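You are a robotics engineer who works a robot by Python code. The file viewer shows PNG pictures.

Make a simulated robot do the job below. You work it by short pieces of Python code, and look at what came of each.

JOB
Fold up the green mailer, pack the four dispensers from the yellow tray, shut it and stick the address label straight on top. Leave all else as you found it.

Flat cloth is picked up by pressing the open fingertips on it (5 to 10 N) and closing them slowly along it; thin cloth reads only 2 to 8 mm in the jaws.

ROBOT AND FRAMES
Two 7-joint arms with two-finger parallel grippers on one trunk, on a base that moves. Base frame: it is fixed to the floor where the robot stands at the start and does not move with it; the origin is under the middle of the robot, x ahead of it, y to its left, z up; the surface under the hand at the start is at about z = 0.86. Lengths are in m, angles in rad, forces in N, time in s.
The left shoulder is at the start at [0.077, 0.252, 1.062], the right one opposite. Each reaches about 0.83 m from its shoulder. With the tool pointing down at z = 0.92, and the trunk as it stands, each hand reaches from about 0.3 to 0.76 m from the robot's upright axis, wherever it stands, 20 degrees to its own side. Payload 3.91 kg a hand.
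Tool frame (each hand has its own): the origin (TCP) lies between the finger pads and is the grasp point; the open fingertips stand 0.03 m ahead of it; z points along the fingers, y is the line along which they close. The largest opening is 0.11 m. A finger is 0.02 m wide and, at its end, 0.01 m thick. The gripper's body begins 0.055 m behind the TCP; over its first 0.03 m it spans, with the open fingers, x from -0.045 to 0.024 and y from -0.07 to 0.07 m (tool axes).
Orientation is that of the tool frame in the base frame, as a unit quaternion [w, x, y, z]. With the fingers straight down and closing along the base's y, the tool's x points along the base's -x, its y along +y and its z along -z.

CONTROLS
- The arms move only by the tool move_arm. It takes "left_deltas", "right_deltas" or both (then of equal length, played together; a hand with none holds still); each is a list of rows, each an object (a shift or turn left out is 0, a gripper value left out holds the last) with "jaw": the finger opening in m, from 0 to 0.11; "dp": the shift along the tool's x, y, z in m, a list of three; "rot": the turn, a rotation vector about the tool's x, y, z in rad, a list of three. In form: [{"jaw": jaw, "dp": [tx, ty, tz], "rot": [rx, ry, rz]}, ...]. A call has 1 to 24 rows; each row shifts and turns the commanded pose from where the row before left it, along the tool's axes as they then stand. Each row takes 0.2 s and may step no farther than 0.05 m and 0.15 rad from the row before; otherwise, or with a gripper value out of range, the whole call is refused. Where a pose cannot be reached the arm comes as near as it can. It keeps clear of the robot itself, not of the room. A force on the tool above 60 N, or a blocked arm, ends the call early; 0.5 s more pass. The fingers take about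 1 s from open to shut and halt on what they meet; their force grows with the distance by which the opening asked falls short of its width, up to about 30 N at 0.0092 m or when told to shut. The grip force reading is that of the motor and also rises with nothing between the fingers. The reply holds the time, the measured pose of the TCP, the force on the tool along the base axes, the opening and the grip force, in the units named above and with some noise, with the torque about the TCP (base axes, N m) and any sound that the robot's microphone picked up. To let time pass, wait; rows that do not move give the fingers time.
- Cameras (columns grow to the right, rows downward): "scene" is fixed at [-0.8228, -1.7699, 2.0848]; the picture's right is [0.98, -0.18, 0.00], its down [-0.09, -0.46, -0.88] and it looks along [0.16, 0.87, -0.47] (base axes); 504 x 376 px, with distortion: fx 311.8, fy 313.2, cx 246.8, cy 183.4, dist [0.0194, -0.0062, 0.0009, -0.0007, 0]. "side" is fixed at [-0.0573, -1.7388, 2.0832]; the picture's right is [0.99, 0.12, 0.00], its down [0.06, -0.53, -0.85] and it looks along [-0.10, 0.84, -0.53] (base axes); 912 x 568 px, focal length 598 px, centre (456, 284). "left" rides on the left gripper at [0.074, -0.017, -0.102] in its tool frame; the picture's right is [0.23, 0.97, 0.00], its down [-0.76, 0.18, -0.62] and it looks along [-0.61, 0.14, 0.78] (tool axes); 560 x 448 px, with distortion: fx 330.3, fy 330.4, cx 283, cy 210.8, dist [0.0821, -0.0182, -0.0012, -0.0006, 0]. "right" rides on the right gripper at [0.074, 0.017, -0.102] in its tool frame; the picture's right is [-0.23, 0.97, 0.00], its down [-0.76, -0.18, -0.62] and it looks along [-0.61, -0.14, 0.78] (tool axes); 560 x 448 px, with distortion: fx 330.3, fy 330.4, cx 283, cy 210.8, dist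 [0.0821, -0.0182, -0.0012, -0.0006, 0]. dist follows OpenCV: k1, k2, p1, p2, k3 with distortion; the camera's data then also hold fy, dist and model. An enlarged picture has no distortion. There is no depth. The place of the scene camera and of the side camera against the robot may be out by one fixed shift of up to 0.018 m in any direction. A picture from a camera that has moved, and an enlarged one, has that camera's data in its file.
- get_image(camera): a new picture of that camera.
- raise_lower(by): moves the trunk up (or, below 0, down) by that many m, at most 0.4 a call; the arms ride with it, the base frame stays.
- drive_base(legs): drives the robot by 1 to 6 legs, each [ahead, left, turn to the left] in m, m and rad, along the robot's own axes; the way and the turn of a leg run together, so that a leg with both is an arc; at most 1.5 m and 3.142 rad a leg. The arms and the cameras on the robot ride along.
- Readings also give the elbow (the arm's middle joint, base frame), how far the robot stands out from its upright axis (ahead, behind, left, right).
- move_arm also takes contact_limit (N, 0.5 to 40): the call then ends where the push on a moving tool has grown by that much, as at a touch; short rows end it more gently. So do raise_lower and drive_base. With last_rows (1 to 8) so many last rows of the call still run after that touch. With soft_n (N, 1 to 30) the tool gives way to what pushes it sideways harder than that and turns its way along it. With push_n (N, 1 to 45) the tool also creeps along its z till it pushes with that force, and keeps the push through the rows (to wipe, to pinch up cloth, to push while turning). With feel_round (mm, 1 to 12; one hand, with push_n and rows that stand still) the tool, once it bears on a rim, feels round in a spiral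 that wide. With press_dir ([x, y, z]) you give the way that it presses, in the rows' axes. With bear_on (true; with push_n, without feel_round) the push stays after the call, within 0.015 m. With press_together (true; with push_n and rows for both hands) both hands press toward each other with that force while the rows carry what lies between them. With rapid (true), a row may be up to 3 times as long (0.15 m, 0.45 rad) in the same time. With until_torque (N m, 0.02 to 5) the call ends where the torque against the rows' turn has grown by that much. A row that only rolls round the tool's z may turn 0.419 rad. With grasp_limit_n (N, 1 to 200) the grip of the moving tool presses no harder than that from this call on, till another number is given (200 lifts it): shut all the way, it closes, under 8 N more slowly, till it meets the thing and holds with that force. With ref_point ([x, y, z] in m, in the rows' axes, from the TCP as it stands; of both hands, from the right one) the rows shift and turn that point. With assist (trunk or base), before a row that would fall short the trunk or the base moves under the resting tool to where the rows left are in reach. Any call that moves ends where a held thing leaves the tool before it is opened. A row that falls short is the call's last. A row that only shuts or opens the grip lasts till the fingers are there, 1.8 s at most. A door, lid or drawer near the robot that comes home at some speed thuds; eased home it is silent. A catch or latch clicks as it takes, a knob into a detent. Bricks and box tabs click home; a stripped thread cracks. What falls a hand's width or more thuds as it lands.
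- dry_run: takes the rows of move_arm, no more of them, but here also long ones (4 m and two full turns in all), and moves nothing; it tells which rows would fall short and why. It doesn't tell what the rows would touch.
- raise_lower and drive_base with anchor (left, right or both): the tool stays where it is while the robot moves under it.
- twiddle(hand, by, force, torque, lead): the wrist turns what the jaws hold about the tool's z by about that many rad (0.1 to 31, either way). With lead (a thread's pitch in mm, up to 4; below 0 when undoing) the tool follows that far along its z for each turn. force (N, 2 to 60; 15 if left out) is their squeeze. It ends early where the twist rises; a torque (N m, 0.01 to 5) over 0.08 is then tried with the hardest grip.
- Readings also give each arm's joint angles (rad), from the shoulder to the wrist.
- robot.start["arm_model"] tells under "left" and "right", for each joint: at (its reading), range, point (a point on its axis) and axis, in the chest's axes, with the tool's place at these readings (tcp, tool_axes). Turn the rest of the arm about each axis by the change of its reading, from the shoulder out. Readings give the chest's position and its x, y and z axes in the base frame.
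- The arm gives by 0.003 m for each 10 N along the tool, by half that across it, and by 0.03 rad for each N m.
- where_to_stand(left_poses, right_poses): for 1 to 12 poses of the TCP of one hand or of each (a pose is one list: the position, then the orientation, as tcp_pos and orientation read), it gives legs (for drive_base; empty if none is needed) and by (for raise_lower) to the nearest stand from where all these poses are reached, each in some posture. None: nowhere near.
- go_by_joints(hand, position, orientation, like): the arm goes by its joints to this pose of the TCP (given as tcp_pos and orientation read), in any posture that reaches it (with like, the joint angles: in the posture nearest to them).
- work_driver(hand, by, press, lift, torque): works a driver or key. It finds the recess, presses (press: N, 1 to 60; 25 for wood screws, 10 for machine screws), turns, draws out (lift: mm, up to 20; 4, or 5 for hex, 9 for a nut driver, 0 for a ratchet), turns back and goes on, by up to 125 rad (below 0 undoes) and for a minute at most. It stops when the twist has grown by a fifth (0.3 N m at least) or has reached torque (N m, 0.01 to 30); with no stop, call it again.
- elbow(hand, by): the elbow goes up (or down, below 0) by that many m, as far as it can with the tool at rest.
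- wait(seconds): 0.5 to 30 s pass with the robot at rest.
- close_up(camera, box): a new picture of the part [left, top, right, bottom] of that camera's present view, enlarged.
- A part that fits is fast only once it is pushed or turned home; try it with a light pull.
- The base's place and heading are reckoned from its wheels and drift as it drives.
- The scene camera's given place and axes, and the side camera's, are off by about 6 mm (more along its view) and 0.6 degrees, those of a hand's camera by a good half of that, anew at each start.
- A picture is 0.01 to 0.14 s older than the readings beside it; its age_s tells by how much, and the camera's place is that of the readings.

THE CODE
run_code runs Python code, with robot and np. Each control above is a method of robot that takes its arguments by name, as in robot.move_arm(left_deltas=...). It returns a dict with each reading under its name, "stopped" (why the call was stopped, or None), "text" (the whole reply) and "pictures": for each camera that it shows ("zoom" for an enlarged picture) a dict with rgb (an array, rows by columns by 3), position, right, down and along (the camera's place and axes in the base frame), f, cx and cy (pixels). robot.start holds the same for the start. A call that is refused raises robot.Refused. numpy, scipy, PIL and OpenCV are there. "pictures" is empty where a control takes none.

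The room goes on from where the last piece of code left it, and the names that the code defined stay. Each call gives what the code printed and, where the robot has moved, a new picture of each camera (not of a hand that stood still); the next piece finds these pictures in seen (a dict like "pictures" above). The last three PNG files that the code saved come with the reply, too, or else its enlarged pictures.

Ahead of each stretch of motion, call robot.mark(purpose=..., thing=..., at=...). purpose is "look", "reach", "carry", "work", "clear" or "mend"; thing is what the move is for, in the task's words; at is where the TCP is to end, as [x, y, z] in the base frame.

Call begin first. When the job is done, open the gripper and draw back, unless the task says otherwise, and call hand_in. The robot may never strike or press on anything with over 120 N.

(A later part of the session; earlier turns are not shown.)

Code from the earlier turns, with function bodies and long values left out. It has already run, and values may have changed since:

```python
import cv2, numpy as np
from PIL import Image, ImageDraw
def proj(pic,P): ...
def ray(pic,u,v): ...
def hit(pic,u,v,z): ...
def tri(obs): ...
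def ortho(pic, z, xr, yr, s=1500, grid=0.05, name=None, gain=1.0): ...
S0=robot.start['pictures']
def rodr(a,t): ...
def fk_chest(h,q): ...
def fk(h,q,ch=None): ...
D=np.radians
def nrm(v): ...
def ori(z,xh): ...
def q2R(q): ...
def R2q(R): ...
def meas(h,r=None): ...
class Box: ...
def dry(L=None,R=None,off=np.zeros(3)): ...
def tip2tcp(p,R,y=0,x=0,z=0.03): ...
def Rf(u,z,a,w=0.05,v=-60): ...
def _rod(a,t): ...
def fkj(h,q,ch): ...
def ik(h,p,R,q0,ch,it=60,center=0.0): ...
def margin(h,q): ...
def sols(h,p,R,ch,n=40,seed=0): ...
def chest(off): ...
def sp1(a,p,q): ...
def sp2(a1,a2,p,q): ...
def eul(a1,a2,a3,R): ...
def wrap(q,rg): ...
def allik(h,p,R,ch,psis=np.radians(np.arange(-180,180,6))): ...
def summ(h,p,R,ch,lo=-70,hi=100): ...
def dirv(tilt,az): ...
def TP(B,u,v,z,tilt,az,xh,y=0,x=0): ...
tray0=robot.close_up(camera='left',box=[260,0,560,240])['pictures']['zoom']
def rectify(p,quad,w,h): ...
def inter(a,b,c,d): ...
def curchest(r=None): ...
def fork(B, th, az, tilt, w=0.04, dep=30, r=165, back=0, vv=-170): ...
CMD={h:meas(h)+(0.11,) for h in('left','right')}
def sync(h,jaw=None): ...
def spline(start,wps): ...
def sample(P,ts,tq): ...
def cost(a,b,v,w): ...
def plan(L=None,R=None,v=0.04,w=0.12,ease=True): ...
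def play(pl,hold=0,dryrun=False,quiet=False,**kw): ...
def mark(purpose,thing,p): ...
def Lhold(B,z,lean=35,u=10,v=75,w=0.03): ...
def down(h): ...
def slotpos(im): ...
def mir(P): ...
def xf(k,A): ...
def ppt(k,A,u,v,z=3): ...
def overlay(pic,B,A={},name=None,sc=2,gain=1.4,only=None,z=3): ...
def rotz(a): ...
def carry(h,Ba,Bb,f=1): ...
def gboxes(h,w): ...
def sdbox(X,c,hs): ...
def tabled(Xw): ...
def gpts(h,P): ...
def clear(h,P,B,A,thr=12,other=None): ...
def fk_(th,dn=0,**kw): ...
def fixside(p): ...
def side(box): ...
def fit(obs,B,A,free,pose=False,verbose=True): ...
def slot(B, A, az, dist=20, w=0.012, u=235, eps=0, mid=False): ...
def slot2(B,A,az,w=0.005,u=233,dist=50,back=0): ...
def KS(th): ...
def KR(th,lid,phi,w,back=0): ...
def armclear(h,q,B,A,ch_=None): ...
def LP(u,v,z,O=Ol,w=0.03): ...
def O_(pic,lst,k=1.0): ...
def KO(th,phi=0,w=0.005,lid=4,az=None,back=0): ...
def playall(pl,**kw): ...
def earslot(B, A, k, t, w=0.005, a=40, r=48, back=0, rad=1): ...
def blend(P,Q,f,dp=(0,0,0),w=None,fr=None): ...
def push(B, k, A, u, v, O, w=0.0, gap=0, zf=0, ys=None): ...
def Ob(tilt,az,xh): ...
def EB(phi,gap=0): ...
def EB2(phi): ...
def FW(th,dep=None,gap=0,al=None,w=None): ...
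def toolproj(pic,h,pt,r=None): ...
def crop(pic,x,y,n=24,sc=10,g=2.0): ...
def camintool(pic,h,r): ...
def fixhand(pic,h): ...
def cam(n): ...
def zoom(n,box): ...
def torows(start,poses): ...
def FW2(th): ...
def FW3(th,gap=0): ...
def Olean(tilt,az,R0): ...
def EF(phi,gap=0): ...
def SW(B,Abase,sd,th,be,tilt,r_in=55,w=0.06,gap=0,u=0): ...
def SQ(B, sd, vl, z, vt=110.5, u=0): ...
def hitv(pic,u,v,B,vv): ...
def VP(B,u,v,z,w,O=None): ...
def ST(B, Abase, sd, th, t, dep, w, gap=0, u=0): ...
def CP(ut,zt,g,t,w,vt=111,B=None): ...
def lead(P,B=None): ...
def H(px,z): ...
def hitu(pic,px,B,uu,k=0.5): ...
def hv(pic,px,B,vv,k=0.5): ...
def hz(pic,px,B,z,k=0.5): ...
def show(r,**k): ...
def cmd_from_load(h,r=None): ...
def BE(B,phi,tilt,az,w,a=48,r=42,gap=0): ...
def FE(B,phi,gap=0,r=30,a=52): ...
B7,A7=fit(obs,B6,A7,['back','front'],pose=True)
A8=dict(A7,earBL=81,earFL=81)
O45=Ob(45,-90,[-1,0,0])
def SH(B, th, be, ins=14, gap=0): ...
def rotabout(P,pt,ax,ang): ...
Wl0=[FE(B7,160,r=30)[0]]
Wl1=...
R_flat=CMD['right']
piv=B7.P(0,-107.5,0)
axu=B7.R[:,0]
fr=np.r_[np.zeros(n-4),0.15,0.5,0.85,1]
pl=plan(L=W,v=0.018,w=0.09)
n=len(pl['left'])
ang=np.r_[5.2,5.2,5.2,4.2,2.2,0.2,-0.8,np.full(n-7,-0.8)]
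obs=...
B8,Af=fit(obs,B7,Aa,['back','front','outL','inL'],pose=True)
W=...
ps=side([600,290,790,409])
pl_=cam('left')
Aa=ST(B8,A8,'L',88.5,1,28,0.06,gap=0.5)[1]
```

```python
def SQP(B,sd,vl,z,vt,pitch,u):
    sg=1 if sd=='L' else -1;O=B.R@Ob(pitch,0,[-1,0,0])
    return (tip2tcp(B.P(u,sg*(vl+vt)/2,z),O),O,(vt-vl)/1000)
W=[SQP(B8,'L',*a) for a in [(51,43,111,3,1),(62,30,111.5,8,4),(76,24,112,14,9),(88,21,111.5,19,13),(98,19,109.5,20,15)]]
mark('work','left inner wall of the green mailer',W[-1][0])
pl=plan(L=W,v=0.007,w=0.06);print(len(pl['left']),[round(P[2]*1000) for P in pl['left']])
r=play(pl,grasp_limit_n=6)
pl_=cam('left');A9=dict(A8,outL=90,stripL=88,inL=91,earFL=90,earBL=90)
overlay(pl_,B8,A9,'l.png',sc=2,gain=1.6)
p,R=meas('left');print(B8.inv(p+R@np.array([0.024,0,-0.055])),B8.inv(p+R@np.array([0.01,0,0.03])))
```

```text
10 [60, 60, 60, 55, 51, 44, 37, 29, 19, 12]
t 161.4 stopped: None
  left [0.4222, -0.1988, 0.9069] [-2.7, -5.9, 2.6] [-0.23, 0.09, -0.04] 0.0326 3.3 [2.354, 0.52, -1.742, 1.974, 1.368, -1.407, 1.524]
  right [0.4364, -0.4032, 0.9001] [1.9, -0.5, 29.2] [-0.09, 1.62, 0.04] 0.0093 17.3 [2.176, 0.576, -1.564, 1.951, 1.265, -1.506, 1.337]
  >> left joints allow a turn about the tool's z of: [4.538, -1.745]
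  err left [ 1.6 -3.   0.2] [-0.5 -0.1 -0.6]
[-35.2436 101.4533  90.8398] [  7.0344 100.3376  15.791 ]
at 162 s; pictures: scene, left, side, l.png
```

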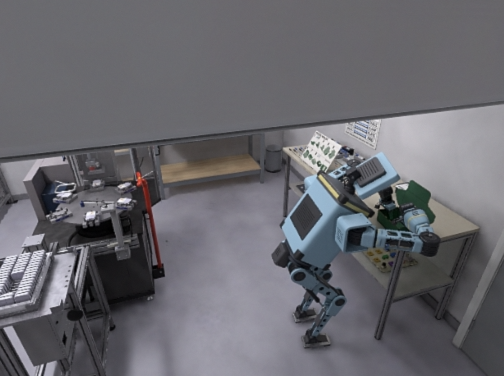

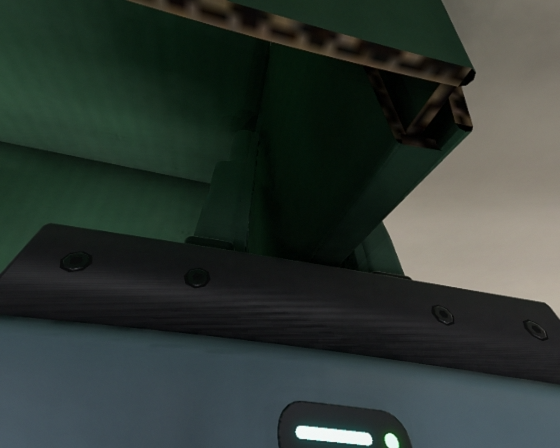

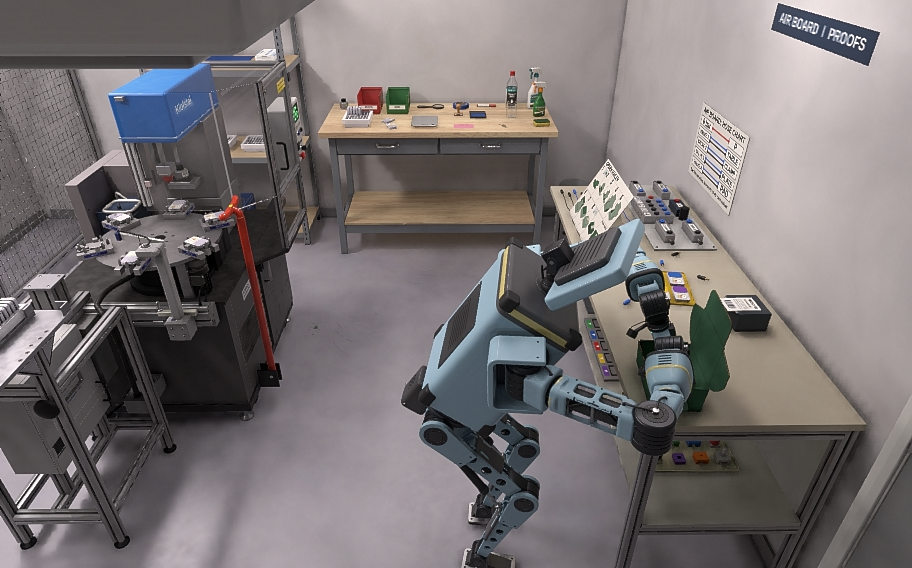

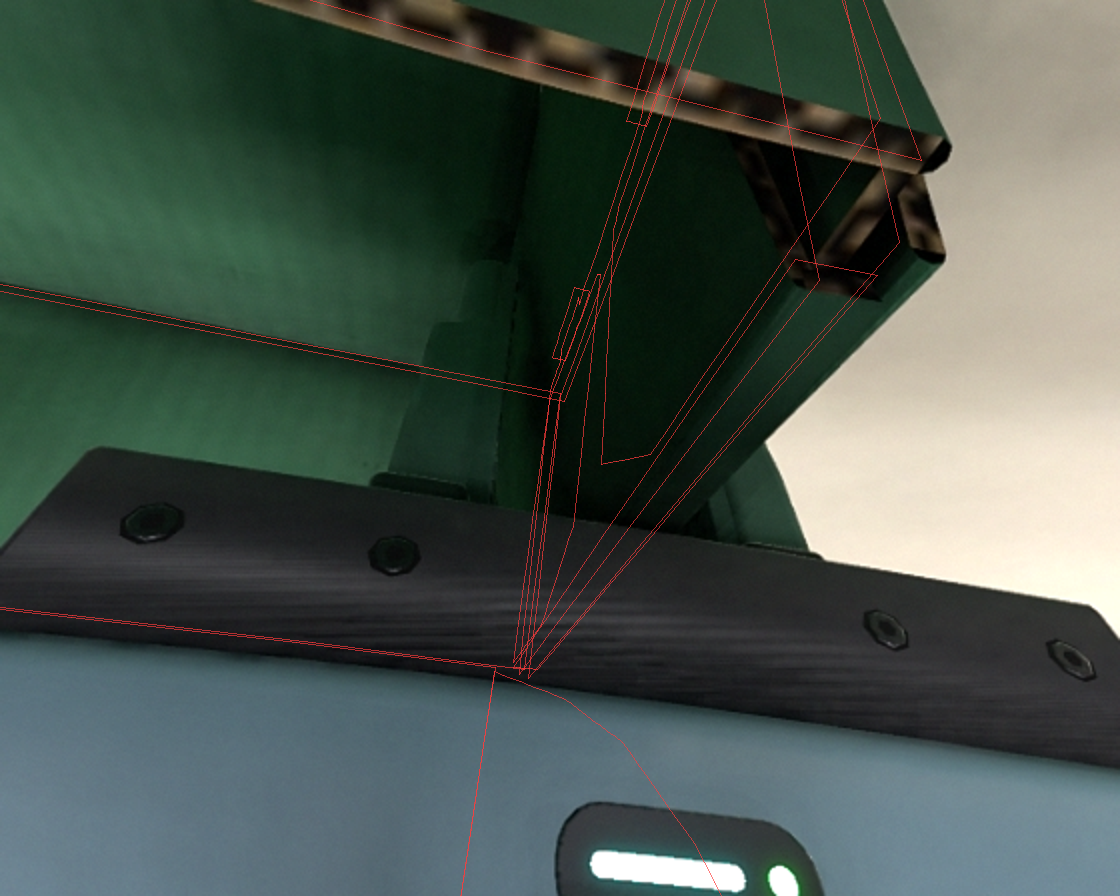

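```python
z1=zoom('left',[230,0,490,208]);Image.fromarray(np.clip(z1['rgb']*3.0,0,255).astype(np.uint8)).resize((1120,896),Image.BICUBIC).save('z1.png')
overlay(z1,B8,dict(A8,outL=90,stripL=82,inL=85,earFL=90,earBL=90),'z2.png',sc=2,gain=3.0)
pr_=cam('right');overlay(pr_,B8,dict(A8,outL=90,stripL=82,inL=85,earFL=90,earBL=90),'r.png',sc=2,gain=1.6)
```

```text
at 166 s; pictures: z1.png, z2.png, r.png
```

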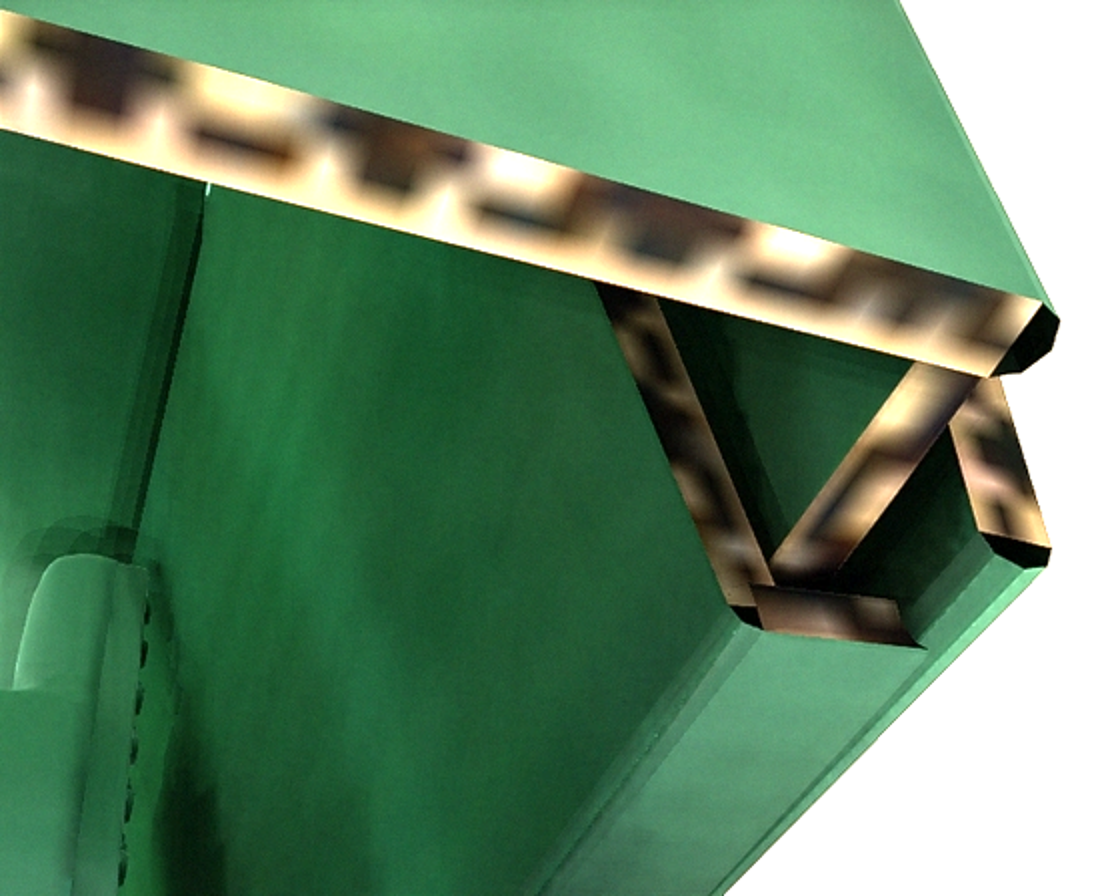

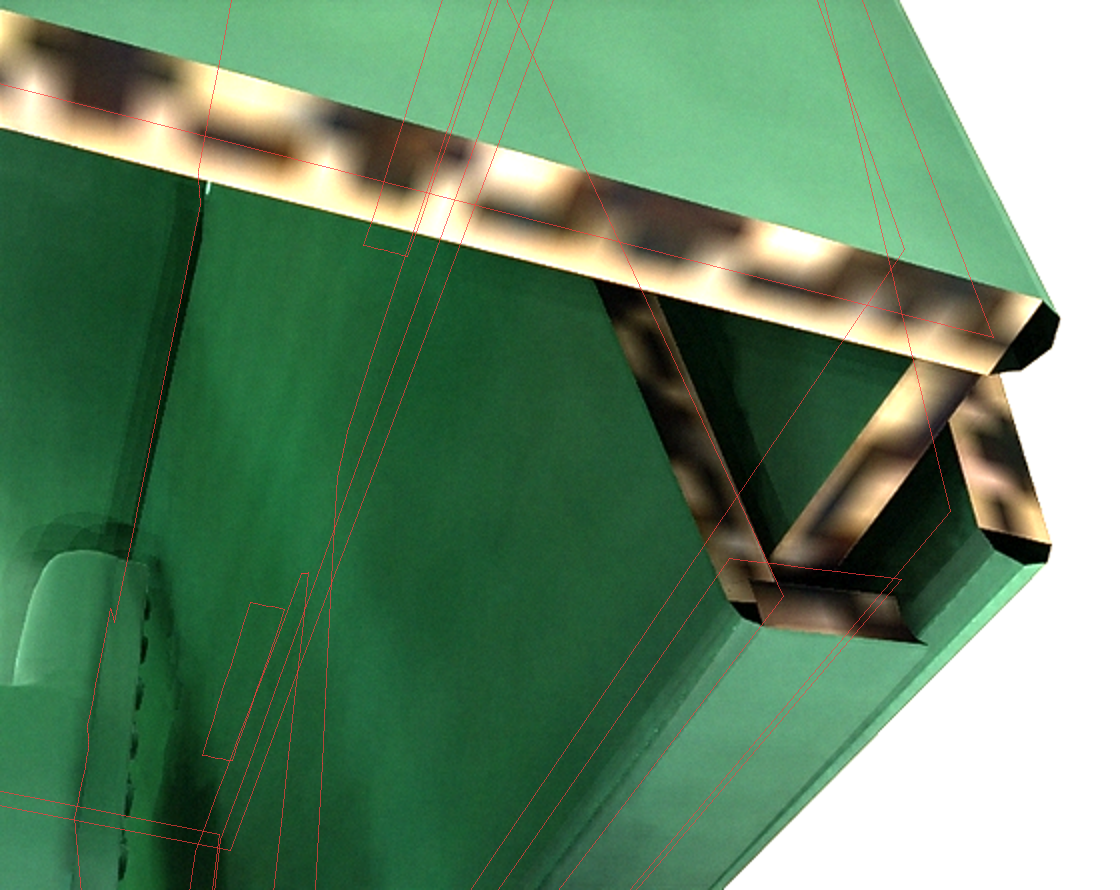

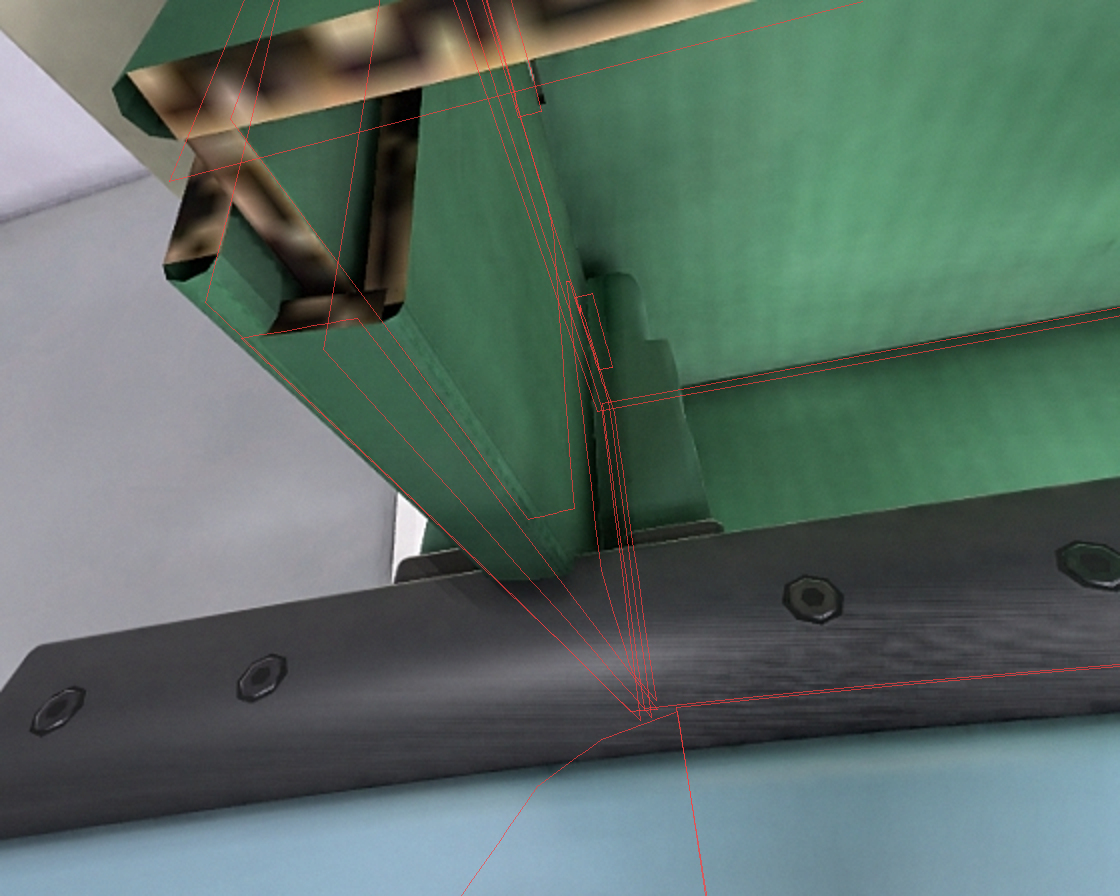

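```python
W=[SQP(B8,'L',*a) for a in [(92,21.5,112,20,15),(98.5,22,109.5,20,15)]]
mark('work','left inner wall of the green mailer',W[-1][0])
pl={'left':[(W[0][0],W[0][1],0.022),W[1],W[1]]}
r=play(pl,grasp_limit_n=18)
pl_=cam('left');overlay(pl_,B8,A9,'l.png',sc=2,gain=2.2)
p,R=meas('left');print(B8.inv(p+R@np.array([0.024,0,-0.055])),B8.inv(p+R@np.array([0.01,0,0.03])))
```

```text
t 167.2 stopped: None
  left [0.4204, -0.1959, 0.9071] [-2.8, -3.7, 0.5] [-0.33, 0.08, -0.12] 0.013 6.9 [2.353, 0.527, -1.737, 1.976, 1.372, -1.412, 1.52]
  right [0.435, -0.4027, 0.9003] [2.6, -0.4, 30.9] [-0.02, 1.62, -0.03] 0.0093 17.4 [2.176, 0.576, -1.564, 1.951, 1.265, -1.506, 1.337]
  >> left joints allow a turn about the tool's z of: [4.538, -1.745]
  err left [-0.2 -0.4 -2.6] [-0.6  0.1 -0.4]
[-36.7983 104.3048  91.1366] [  5.3071 103.307   15.9892]
at 167 s; pictures: scene, left, side, l.png
```

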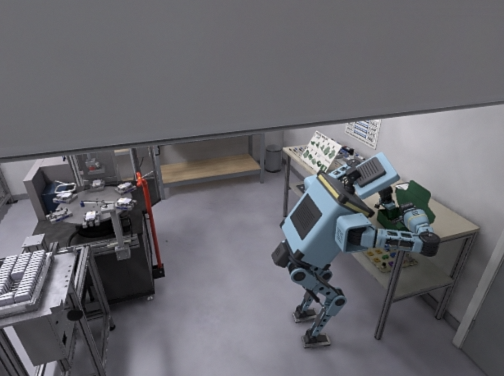

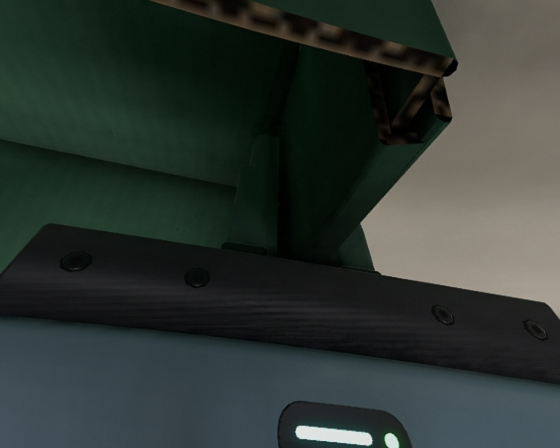

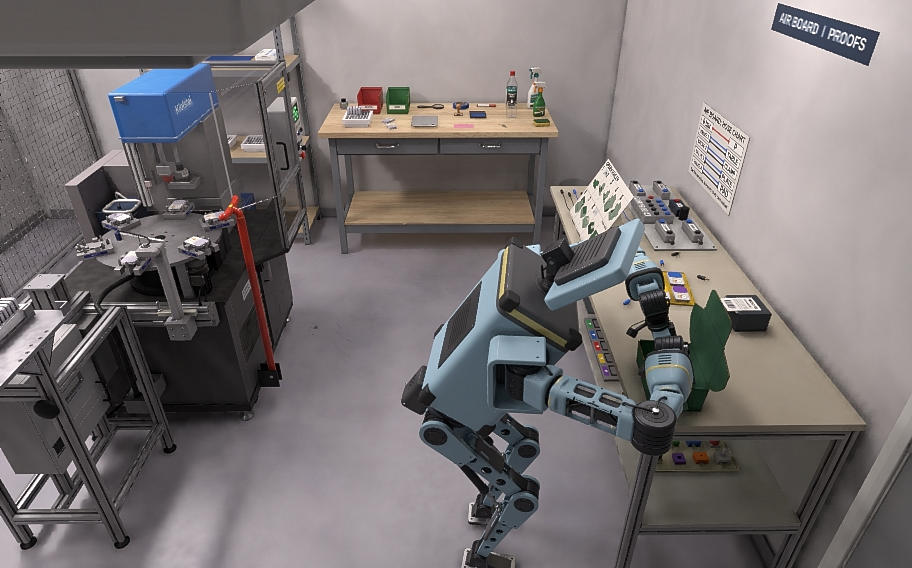

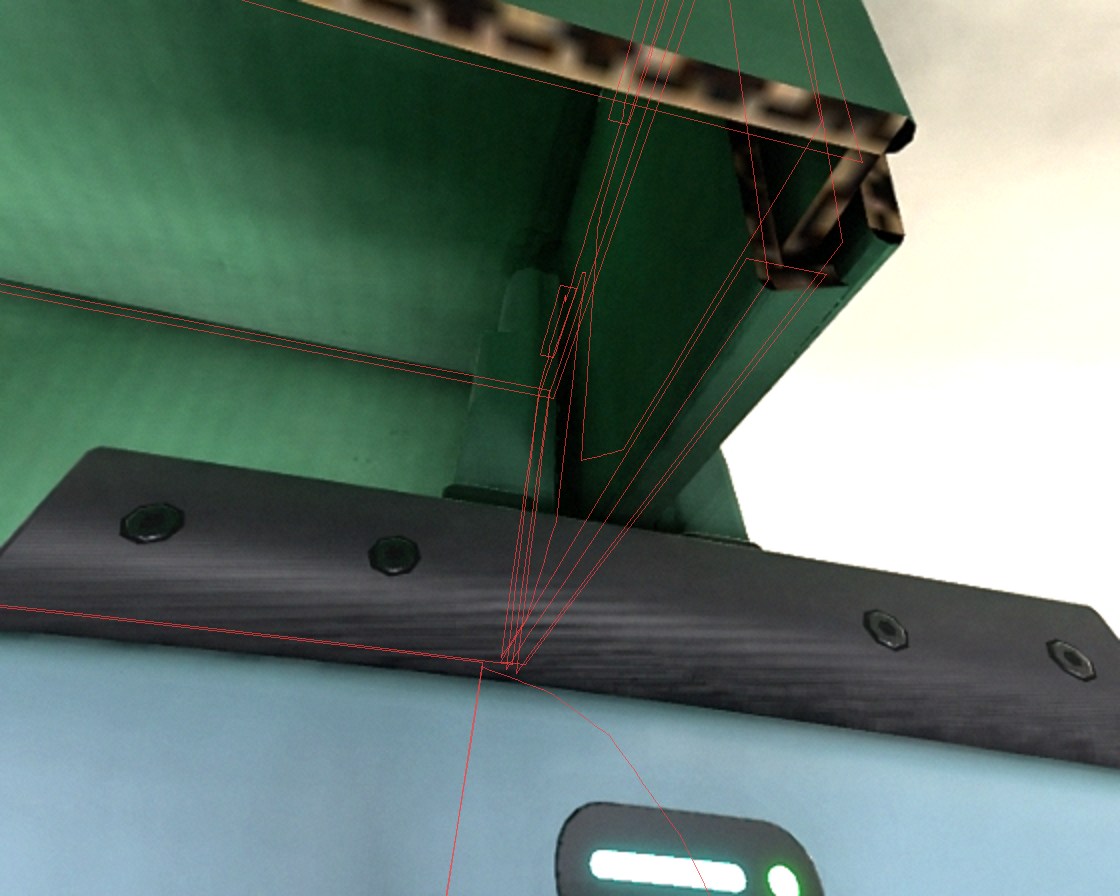

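```python
mark('work','left inner wall of the green mailer',meas('left')[0]-np.array([0,0,0.006]))
r=robot.move_arm(left_deltas=[{'jaw':0.0,'dp':[0,0.001,0]},{}],grasp_limit_n=22);show(r)
CMD['left']=(*CMD['left'][:2],0.0)
if 'click' not in r['text']:
    z1=zoom('left',[250,20,380,124]);Image.fromarray(np.clip(z1['rgb']*3.5,0,255).astype(np.uint8)).save('z1.png')
if r['left_finger_gap']<0.0102:
    r=robot.move_arm(left_deltas=[{'jaw':0.0},{},{},{},{},{}],push_n=36,press_dir=down('left'),grasp_limit_n=5,bear_on=True);show(r);sync('left')
pl_=cam('left');overlay(pl_,B8,A9,'l.png',sc=2,gain=2.2)
p,R=meas('left');print(B8.inv(p+R@np.array([0.024,0,-0.055])),B8.inv(p+R@np.array([0.01,0,0.03])))
```

```text
t 168.0 stopped: None
  left [0.4216, -0.1936, 0.9077] [-2.4, 0.9, -0.8] [0.04, -0.09, -0.26] 0.0089 16.0 [2.354, 0.527, -1.738, 1.977, 1.37, -1.419, 1.517]
  right [0.435, -0.4027, 0.9003] [2.1, -0.7, 31.3] [-0.01, 1.71, -0.02] 0.0093 17.5 [2.176, 0.576, -1.564, 1.951, 1.265, -1.506, 1.339]
  >> left joints allow a turn about the tool's z of: [4.538, -1.745]
t 169.3 stopped: None
  left [0.4212, -0.196, 0.8995] [-2.8, 3.7, 35.2] [0.16, 0.97, -0.01] 0.0097 6.4 [2.33, 0.522, -1.738, 1.963, 1.361, -1.417, 1.517]
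  right [0.435, -0.4027, 0.9003] [6.9, -0.3, 29.8] [-0.08, 1.78, -0.08] 0.0093 17.5 [2.175, 0.574, -1.566, 1.946, 1.265, -1.506, 1.335]
  >> left joints allow a turn about the tool's z of: [4.538, -1.571] | heard: click, click
[-35.6723 103.5888  83.8543] [  5.8605 103.4773   8.3824]
at 169 s; pictures: scene, left, side, z1.png, l.png
```

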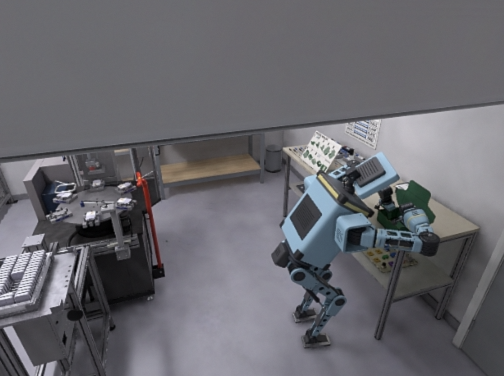

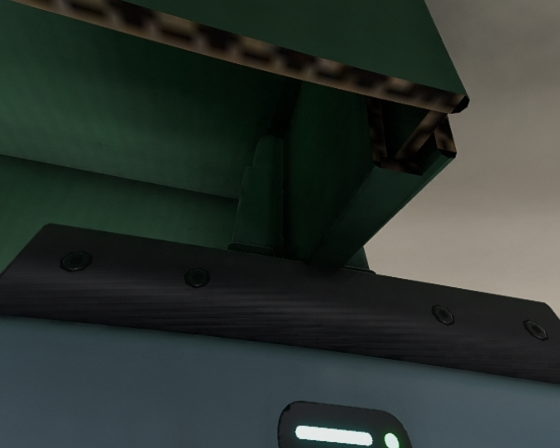

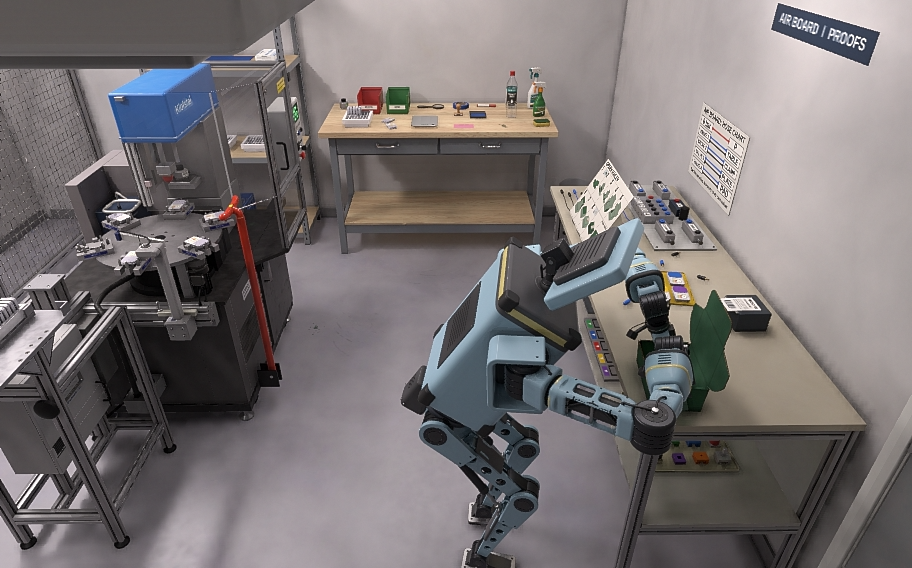

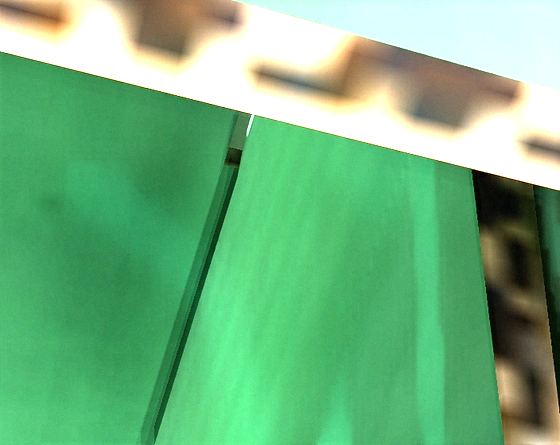

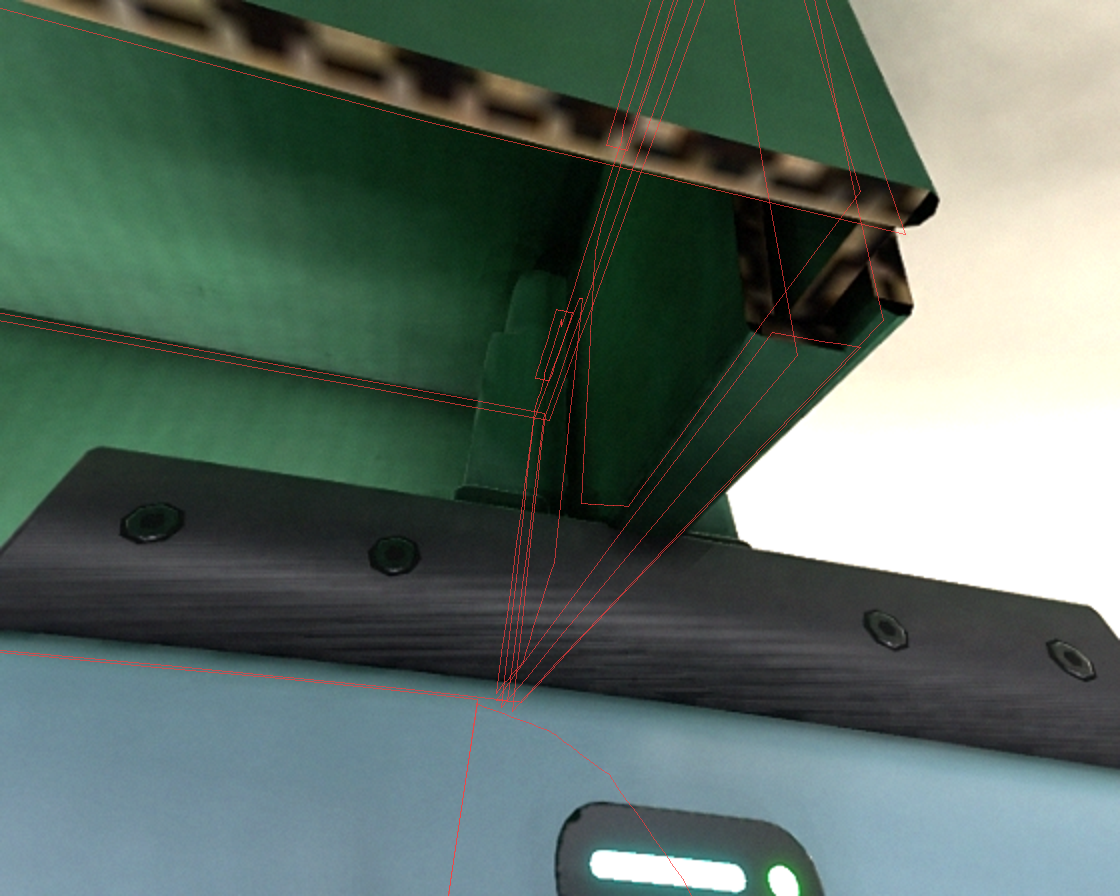

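```python
g=side([560,155,660,245]);Image.fromarray(np.clip(g['rgb']*1.15,0,255).astype(np.uint8)).resize((g['rgb'].shape[1]*2,g['rgb'].shape[0]*2),Image.BICUBIC).save('g.png')
t=side([625,255,725,317]);Image.fromarray(np.clip(t['rgb']*1.2,0,255).astype(np.uint8)).resize((1368,852),Image.BICUBIC).save('t.png')
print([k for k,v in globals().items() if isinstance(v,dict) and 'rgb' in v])
Image.fromarray(np.clip(tray0['rgb']*1.2,0,255).astype(np.uint8)).resize((tray0['rgb'].shape[1]*2,tray0['rgb'].shape[0]*2),Image.BICUBIC).save('t0.png');print(tray0['position'],tray0['rgb'].shape)
```

```text
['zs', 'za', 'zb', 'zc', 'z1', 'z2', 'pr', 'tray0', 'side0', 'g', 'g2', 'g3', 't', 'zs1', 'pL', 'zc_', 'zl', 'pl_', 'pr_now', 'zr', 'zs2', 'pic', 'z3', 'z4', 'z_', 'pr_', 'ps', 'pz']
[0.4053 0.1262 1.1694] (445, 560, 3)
at 169 s; pictures: g.png, t.png, t0.png
```

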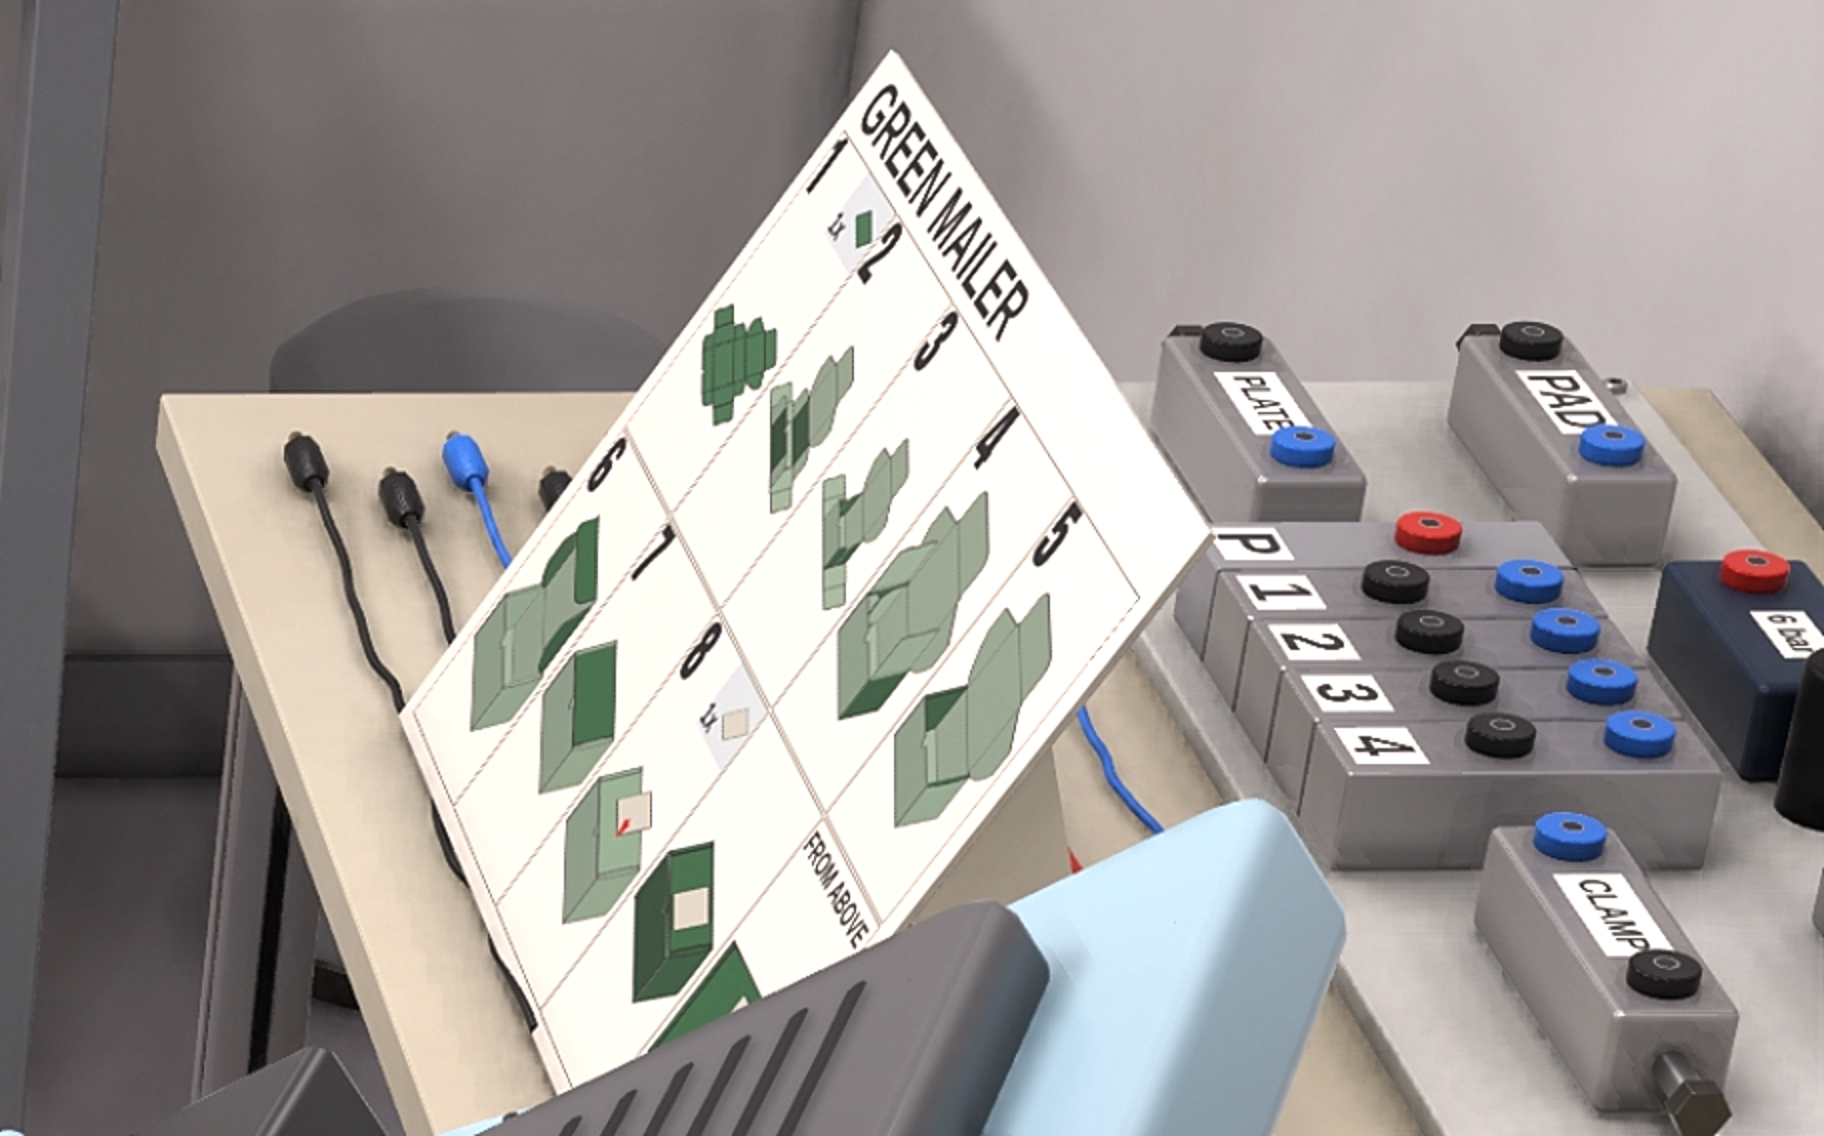

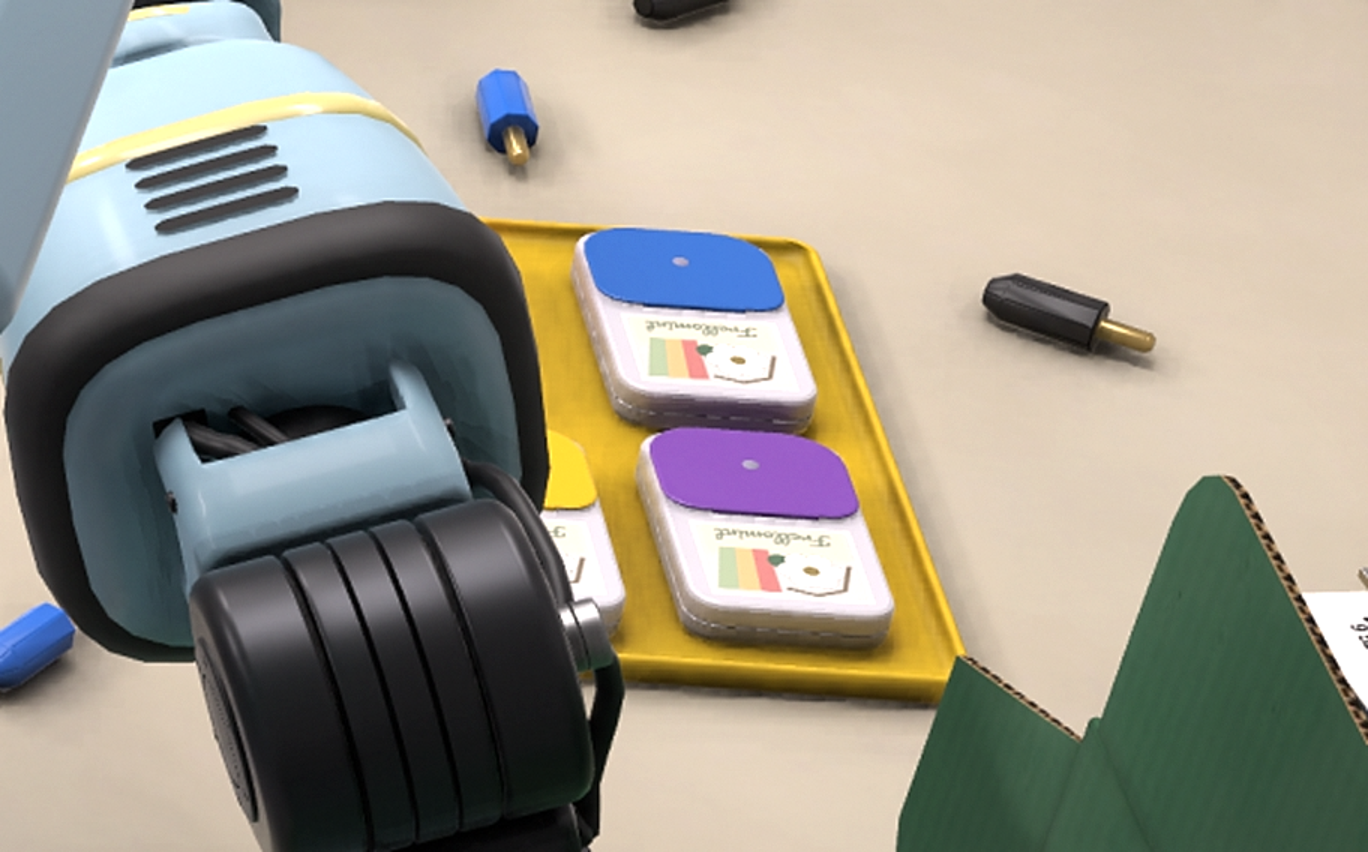

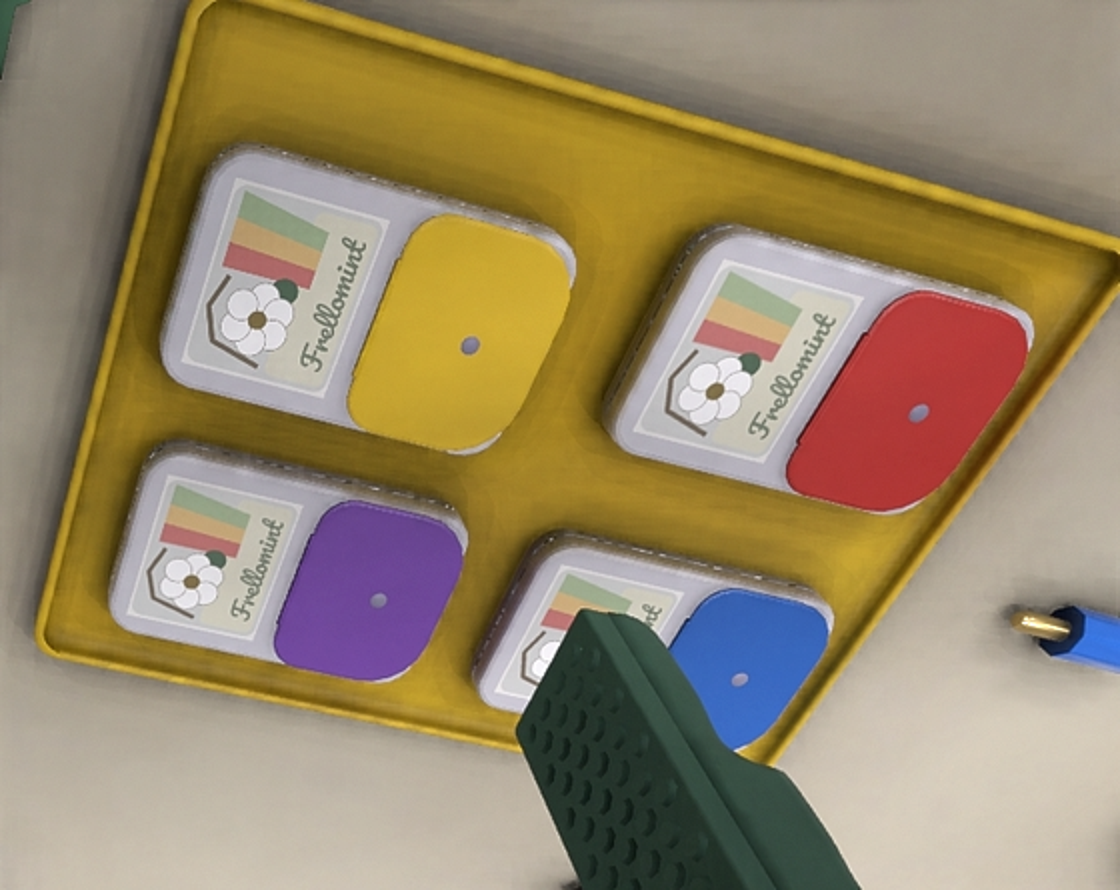

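```python
print(tray0.keys(), tray0['right'],tray0['down'])
def px(a,b,k): return (a+.5)*k-.5,(b+.5)*k-.5
for n,a,b in [('purple',(378,600),(750,464)),('blue',(739,680),(680,261)),('pflower',(191,582),(813,571)),('traycorner',(42,640),(966,672))]:
    print(n,tri([(tray0,*px(*a,0.5)),(t,*px(*b,1/1.5))]))
zt=0.880
ortho(tray0,zt,(0.42,0.62),(0.13,0.40),s=4000,grid=0.02,name='o.png',gain=1.2)
ortho(t,zt,(0.42,0.62),(0.13,0.40),s=4000,grid=0.02,name='o2.png',gain=1.2)
```

```text
dict_keys(['position', 'right', 'down', 'along', 'f', 'cx', 'cy', 'age_s', 'rgb']) [-0.2278  0.9737 -0.0002] [0.7619 0.1784 0.6225]
purple (array([0.5545, 0.238 , 0.876 ]), [np.float64(0.001110807681190283), np.float64(0.0011108076811904258)])
blue (array([0.5548, 0.3446, 0.877 ]), [np.float64(0.0014313211216829217), np.float64(0.0014313211216830366)])
pflower (array([0.562 , 0.1884, 0.8739]), [np.float64(0.0008726005176709733), np.float64(0.0008726005176711331)])
traycorner (array([0.595 , 0.1542, 0.8663]), [np.float64(0.0004369886595364028), np.float64(0.00043698865953661274)])
at 169 s; pictures: o.png, o2.png
```

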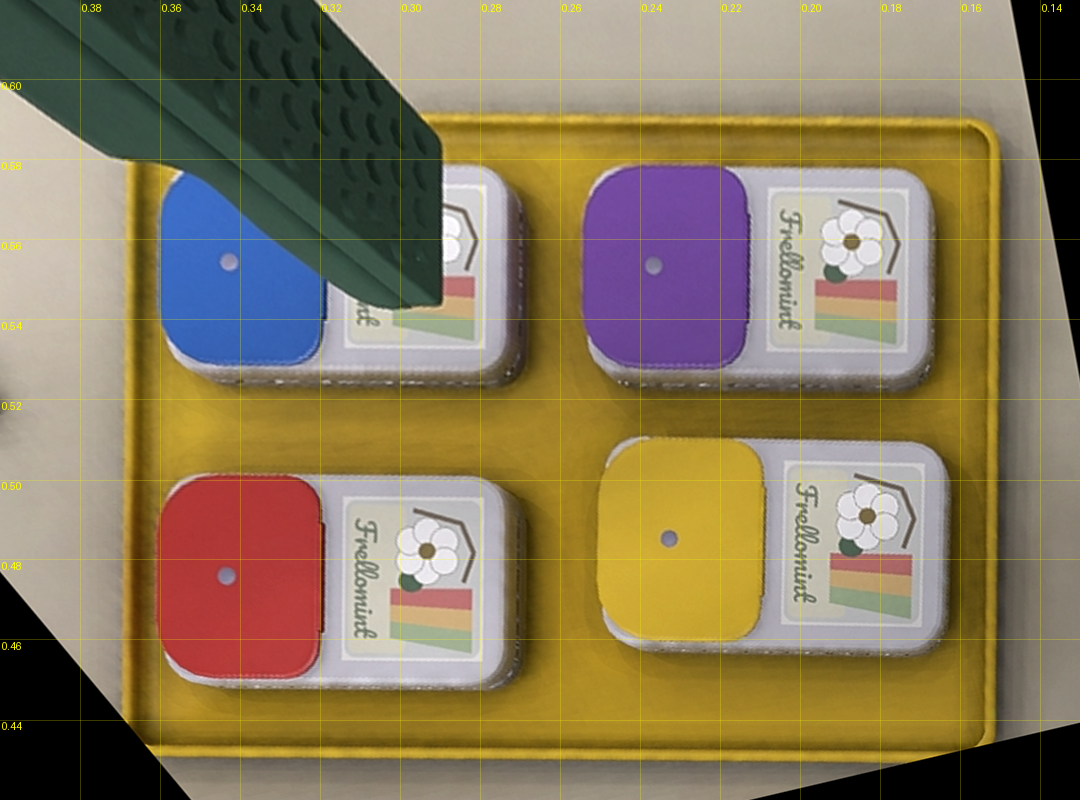

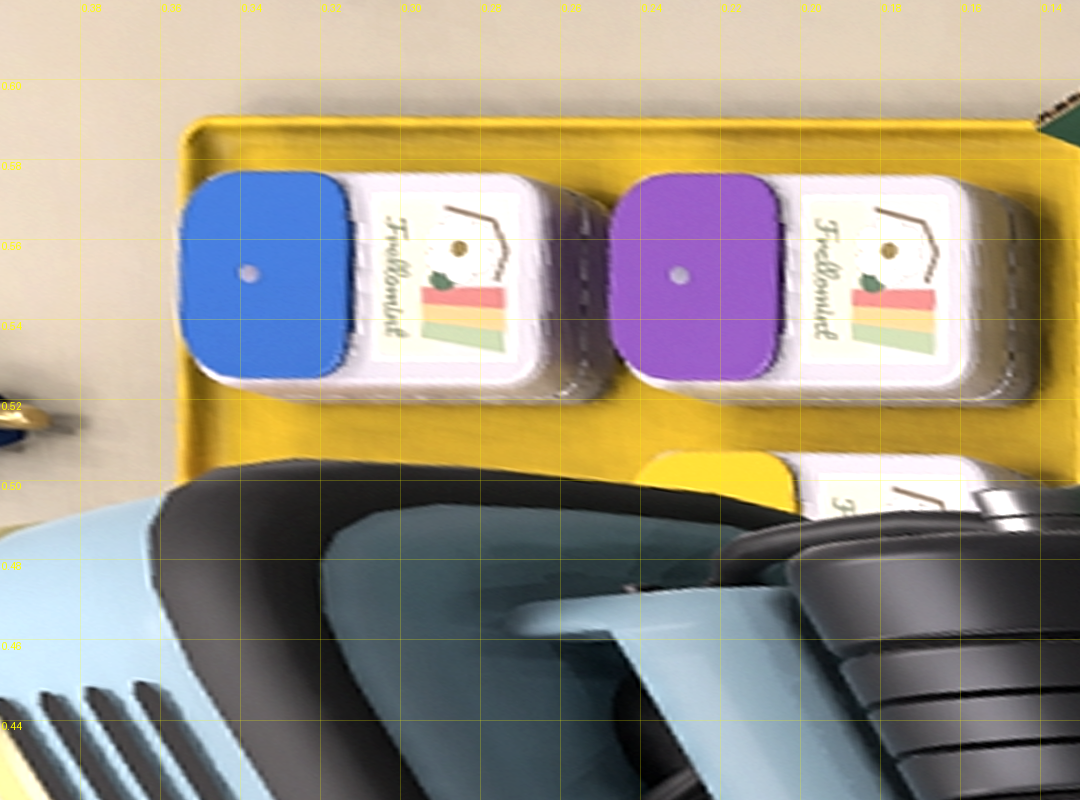

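```python
lb=side([710,282,790,332]);Image.fromarray(np.clip(lb['rgb']*1.2,0,255).astype(np.uint8)).resize((1368,852),Image.BICUBIC).save('lb.png')
names=['zs','za','zb','zc','pr','side0','g2','g3','zs1','pL','zc_','zl','pr_now','zr','zs2','z4','z_']
ims=[]
for n in names:
    I=Image.fromarray(globals()[n]['rgb']).resize((330,240));ImageDraw.Draw(I).text((3,3),n,fill=(255,255,0));ims.append(I)
M=Image.new('RGB',(330*5,240*4))
for i,I in enumerate(ims): M.paste(I,(330*(i%5),240*(i//5)))
M.save('m.png')
print(list(robot.start['pictures'].keys()), type(S0))
```

```text
['scene', 'right', 'left', 'side'] <class 'dict'>
at 169 s; pictures: lb.png, m.png
```

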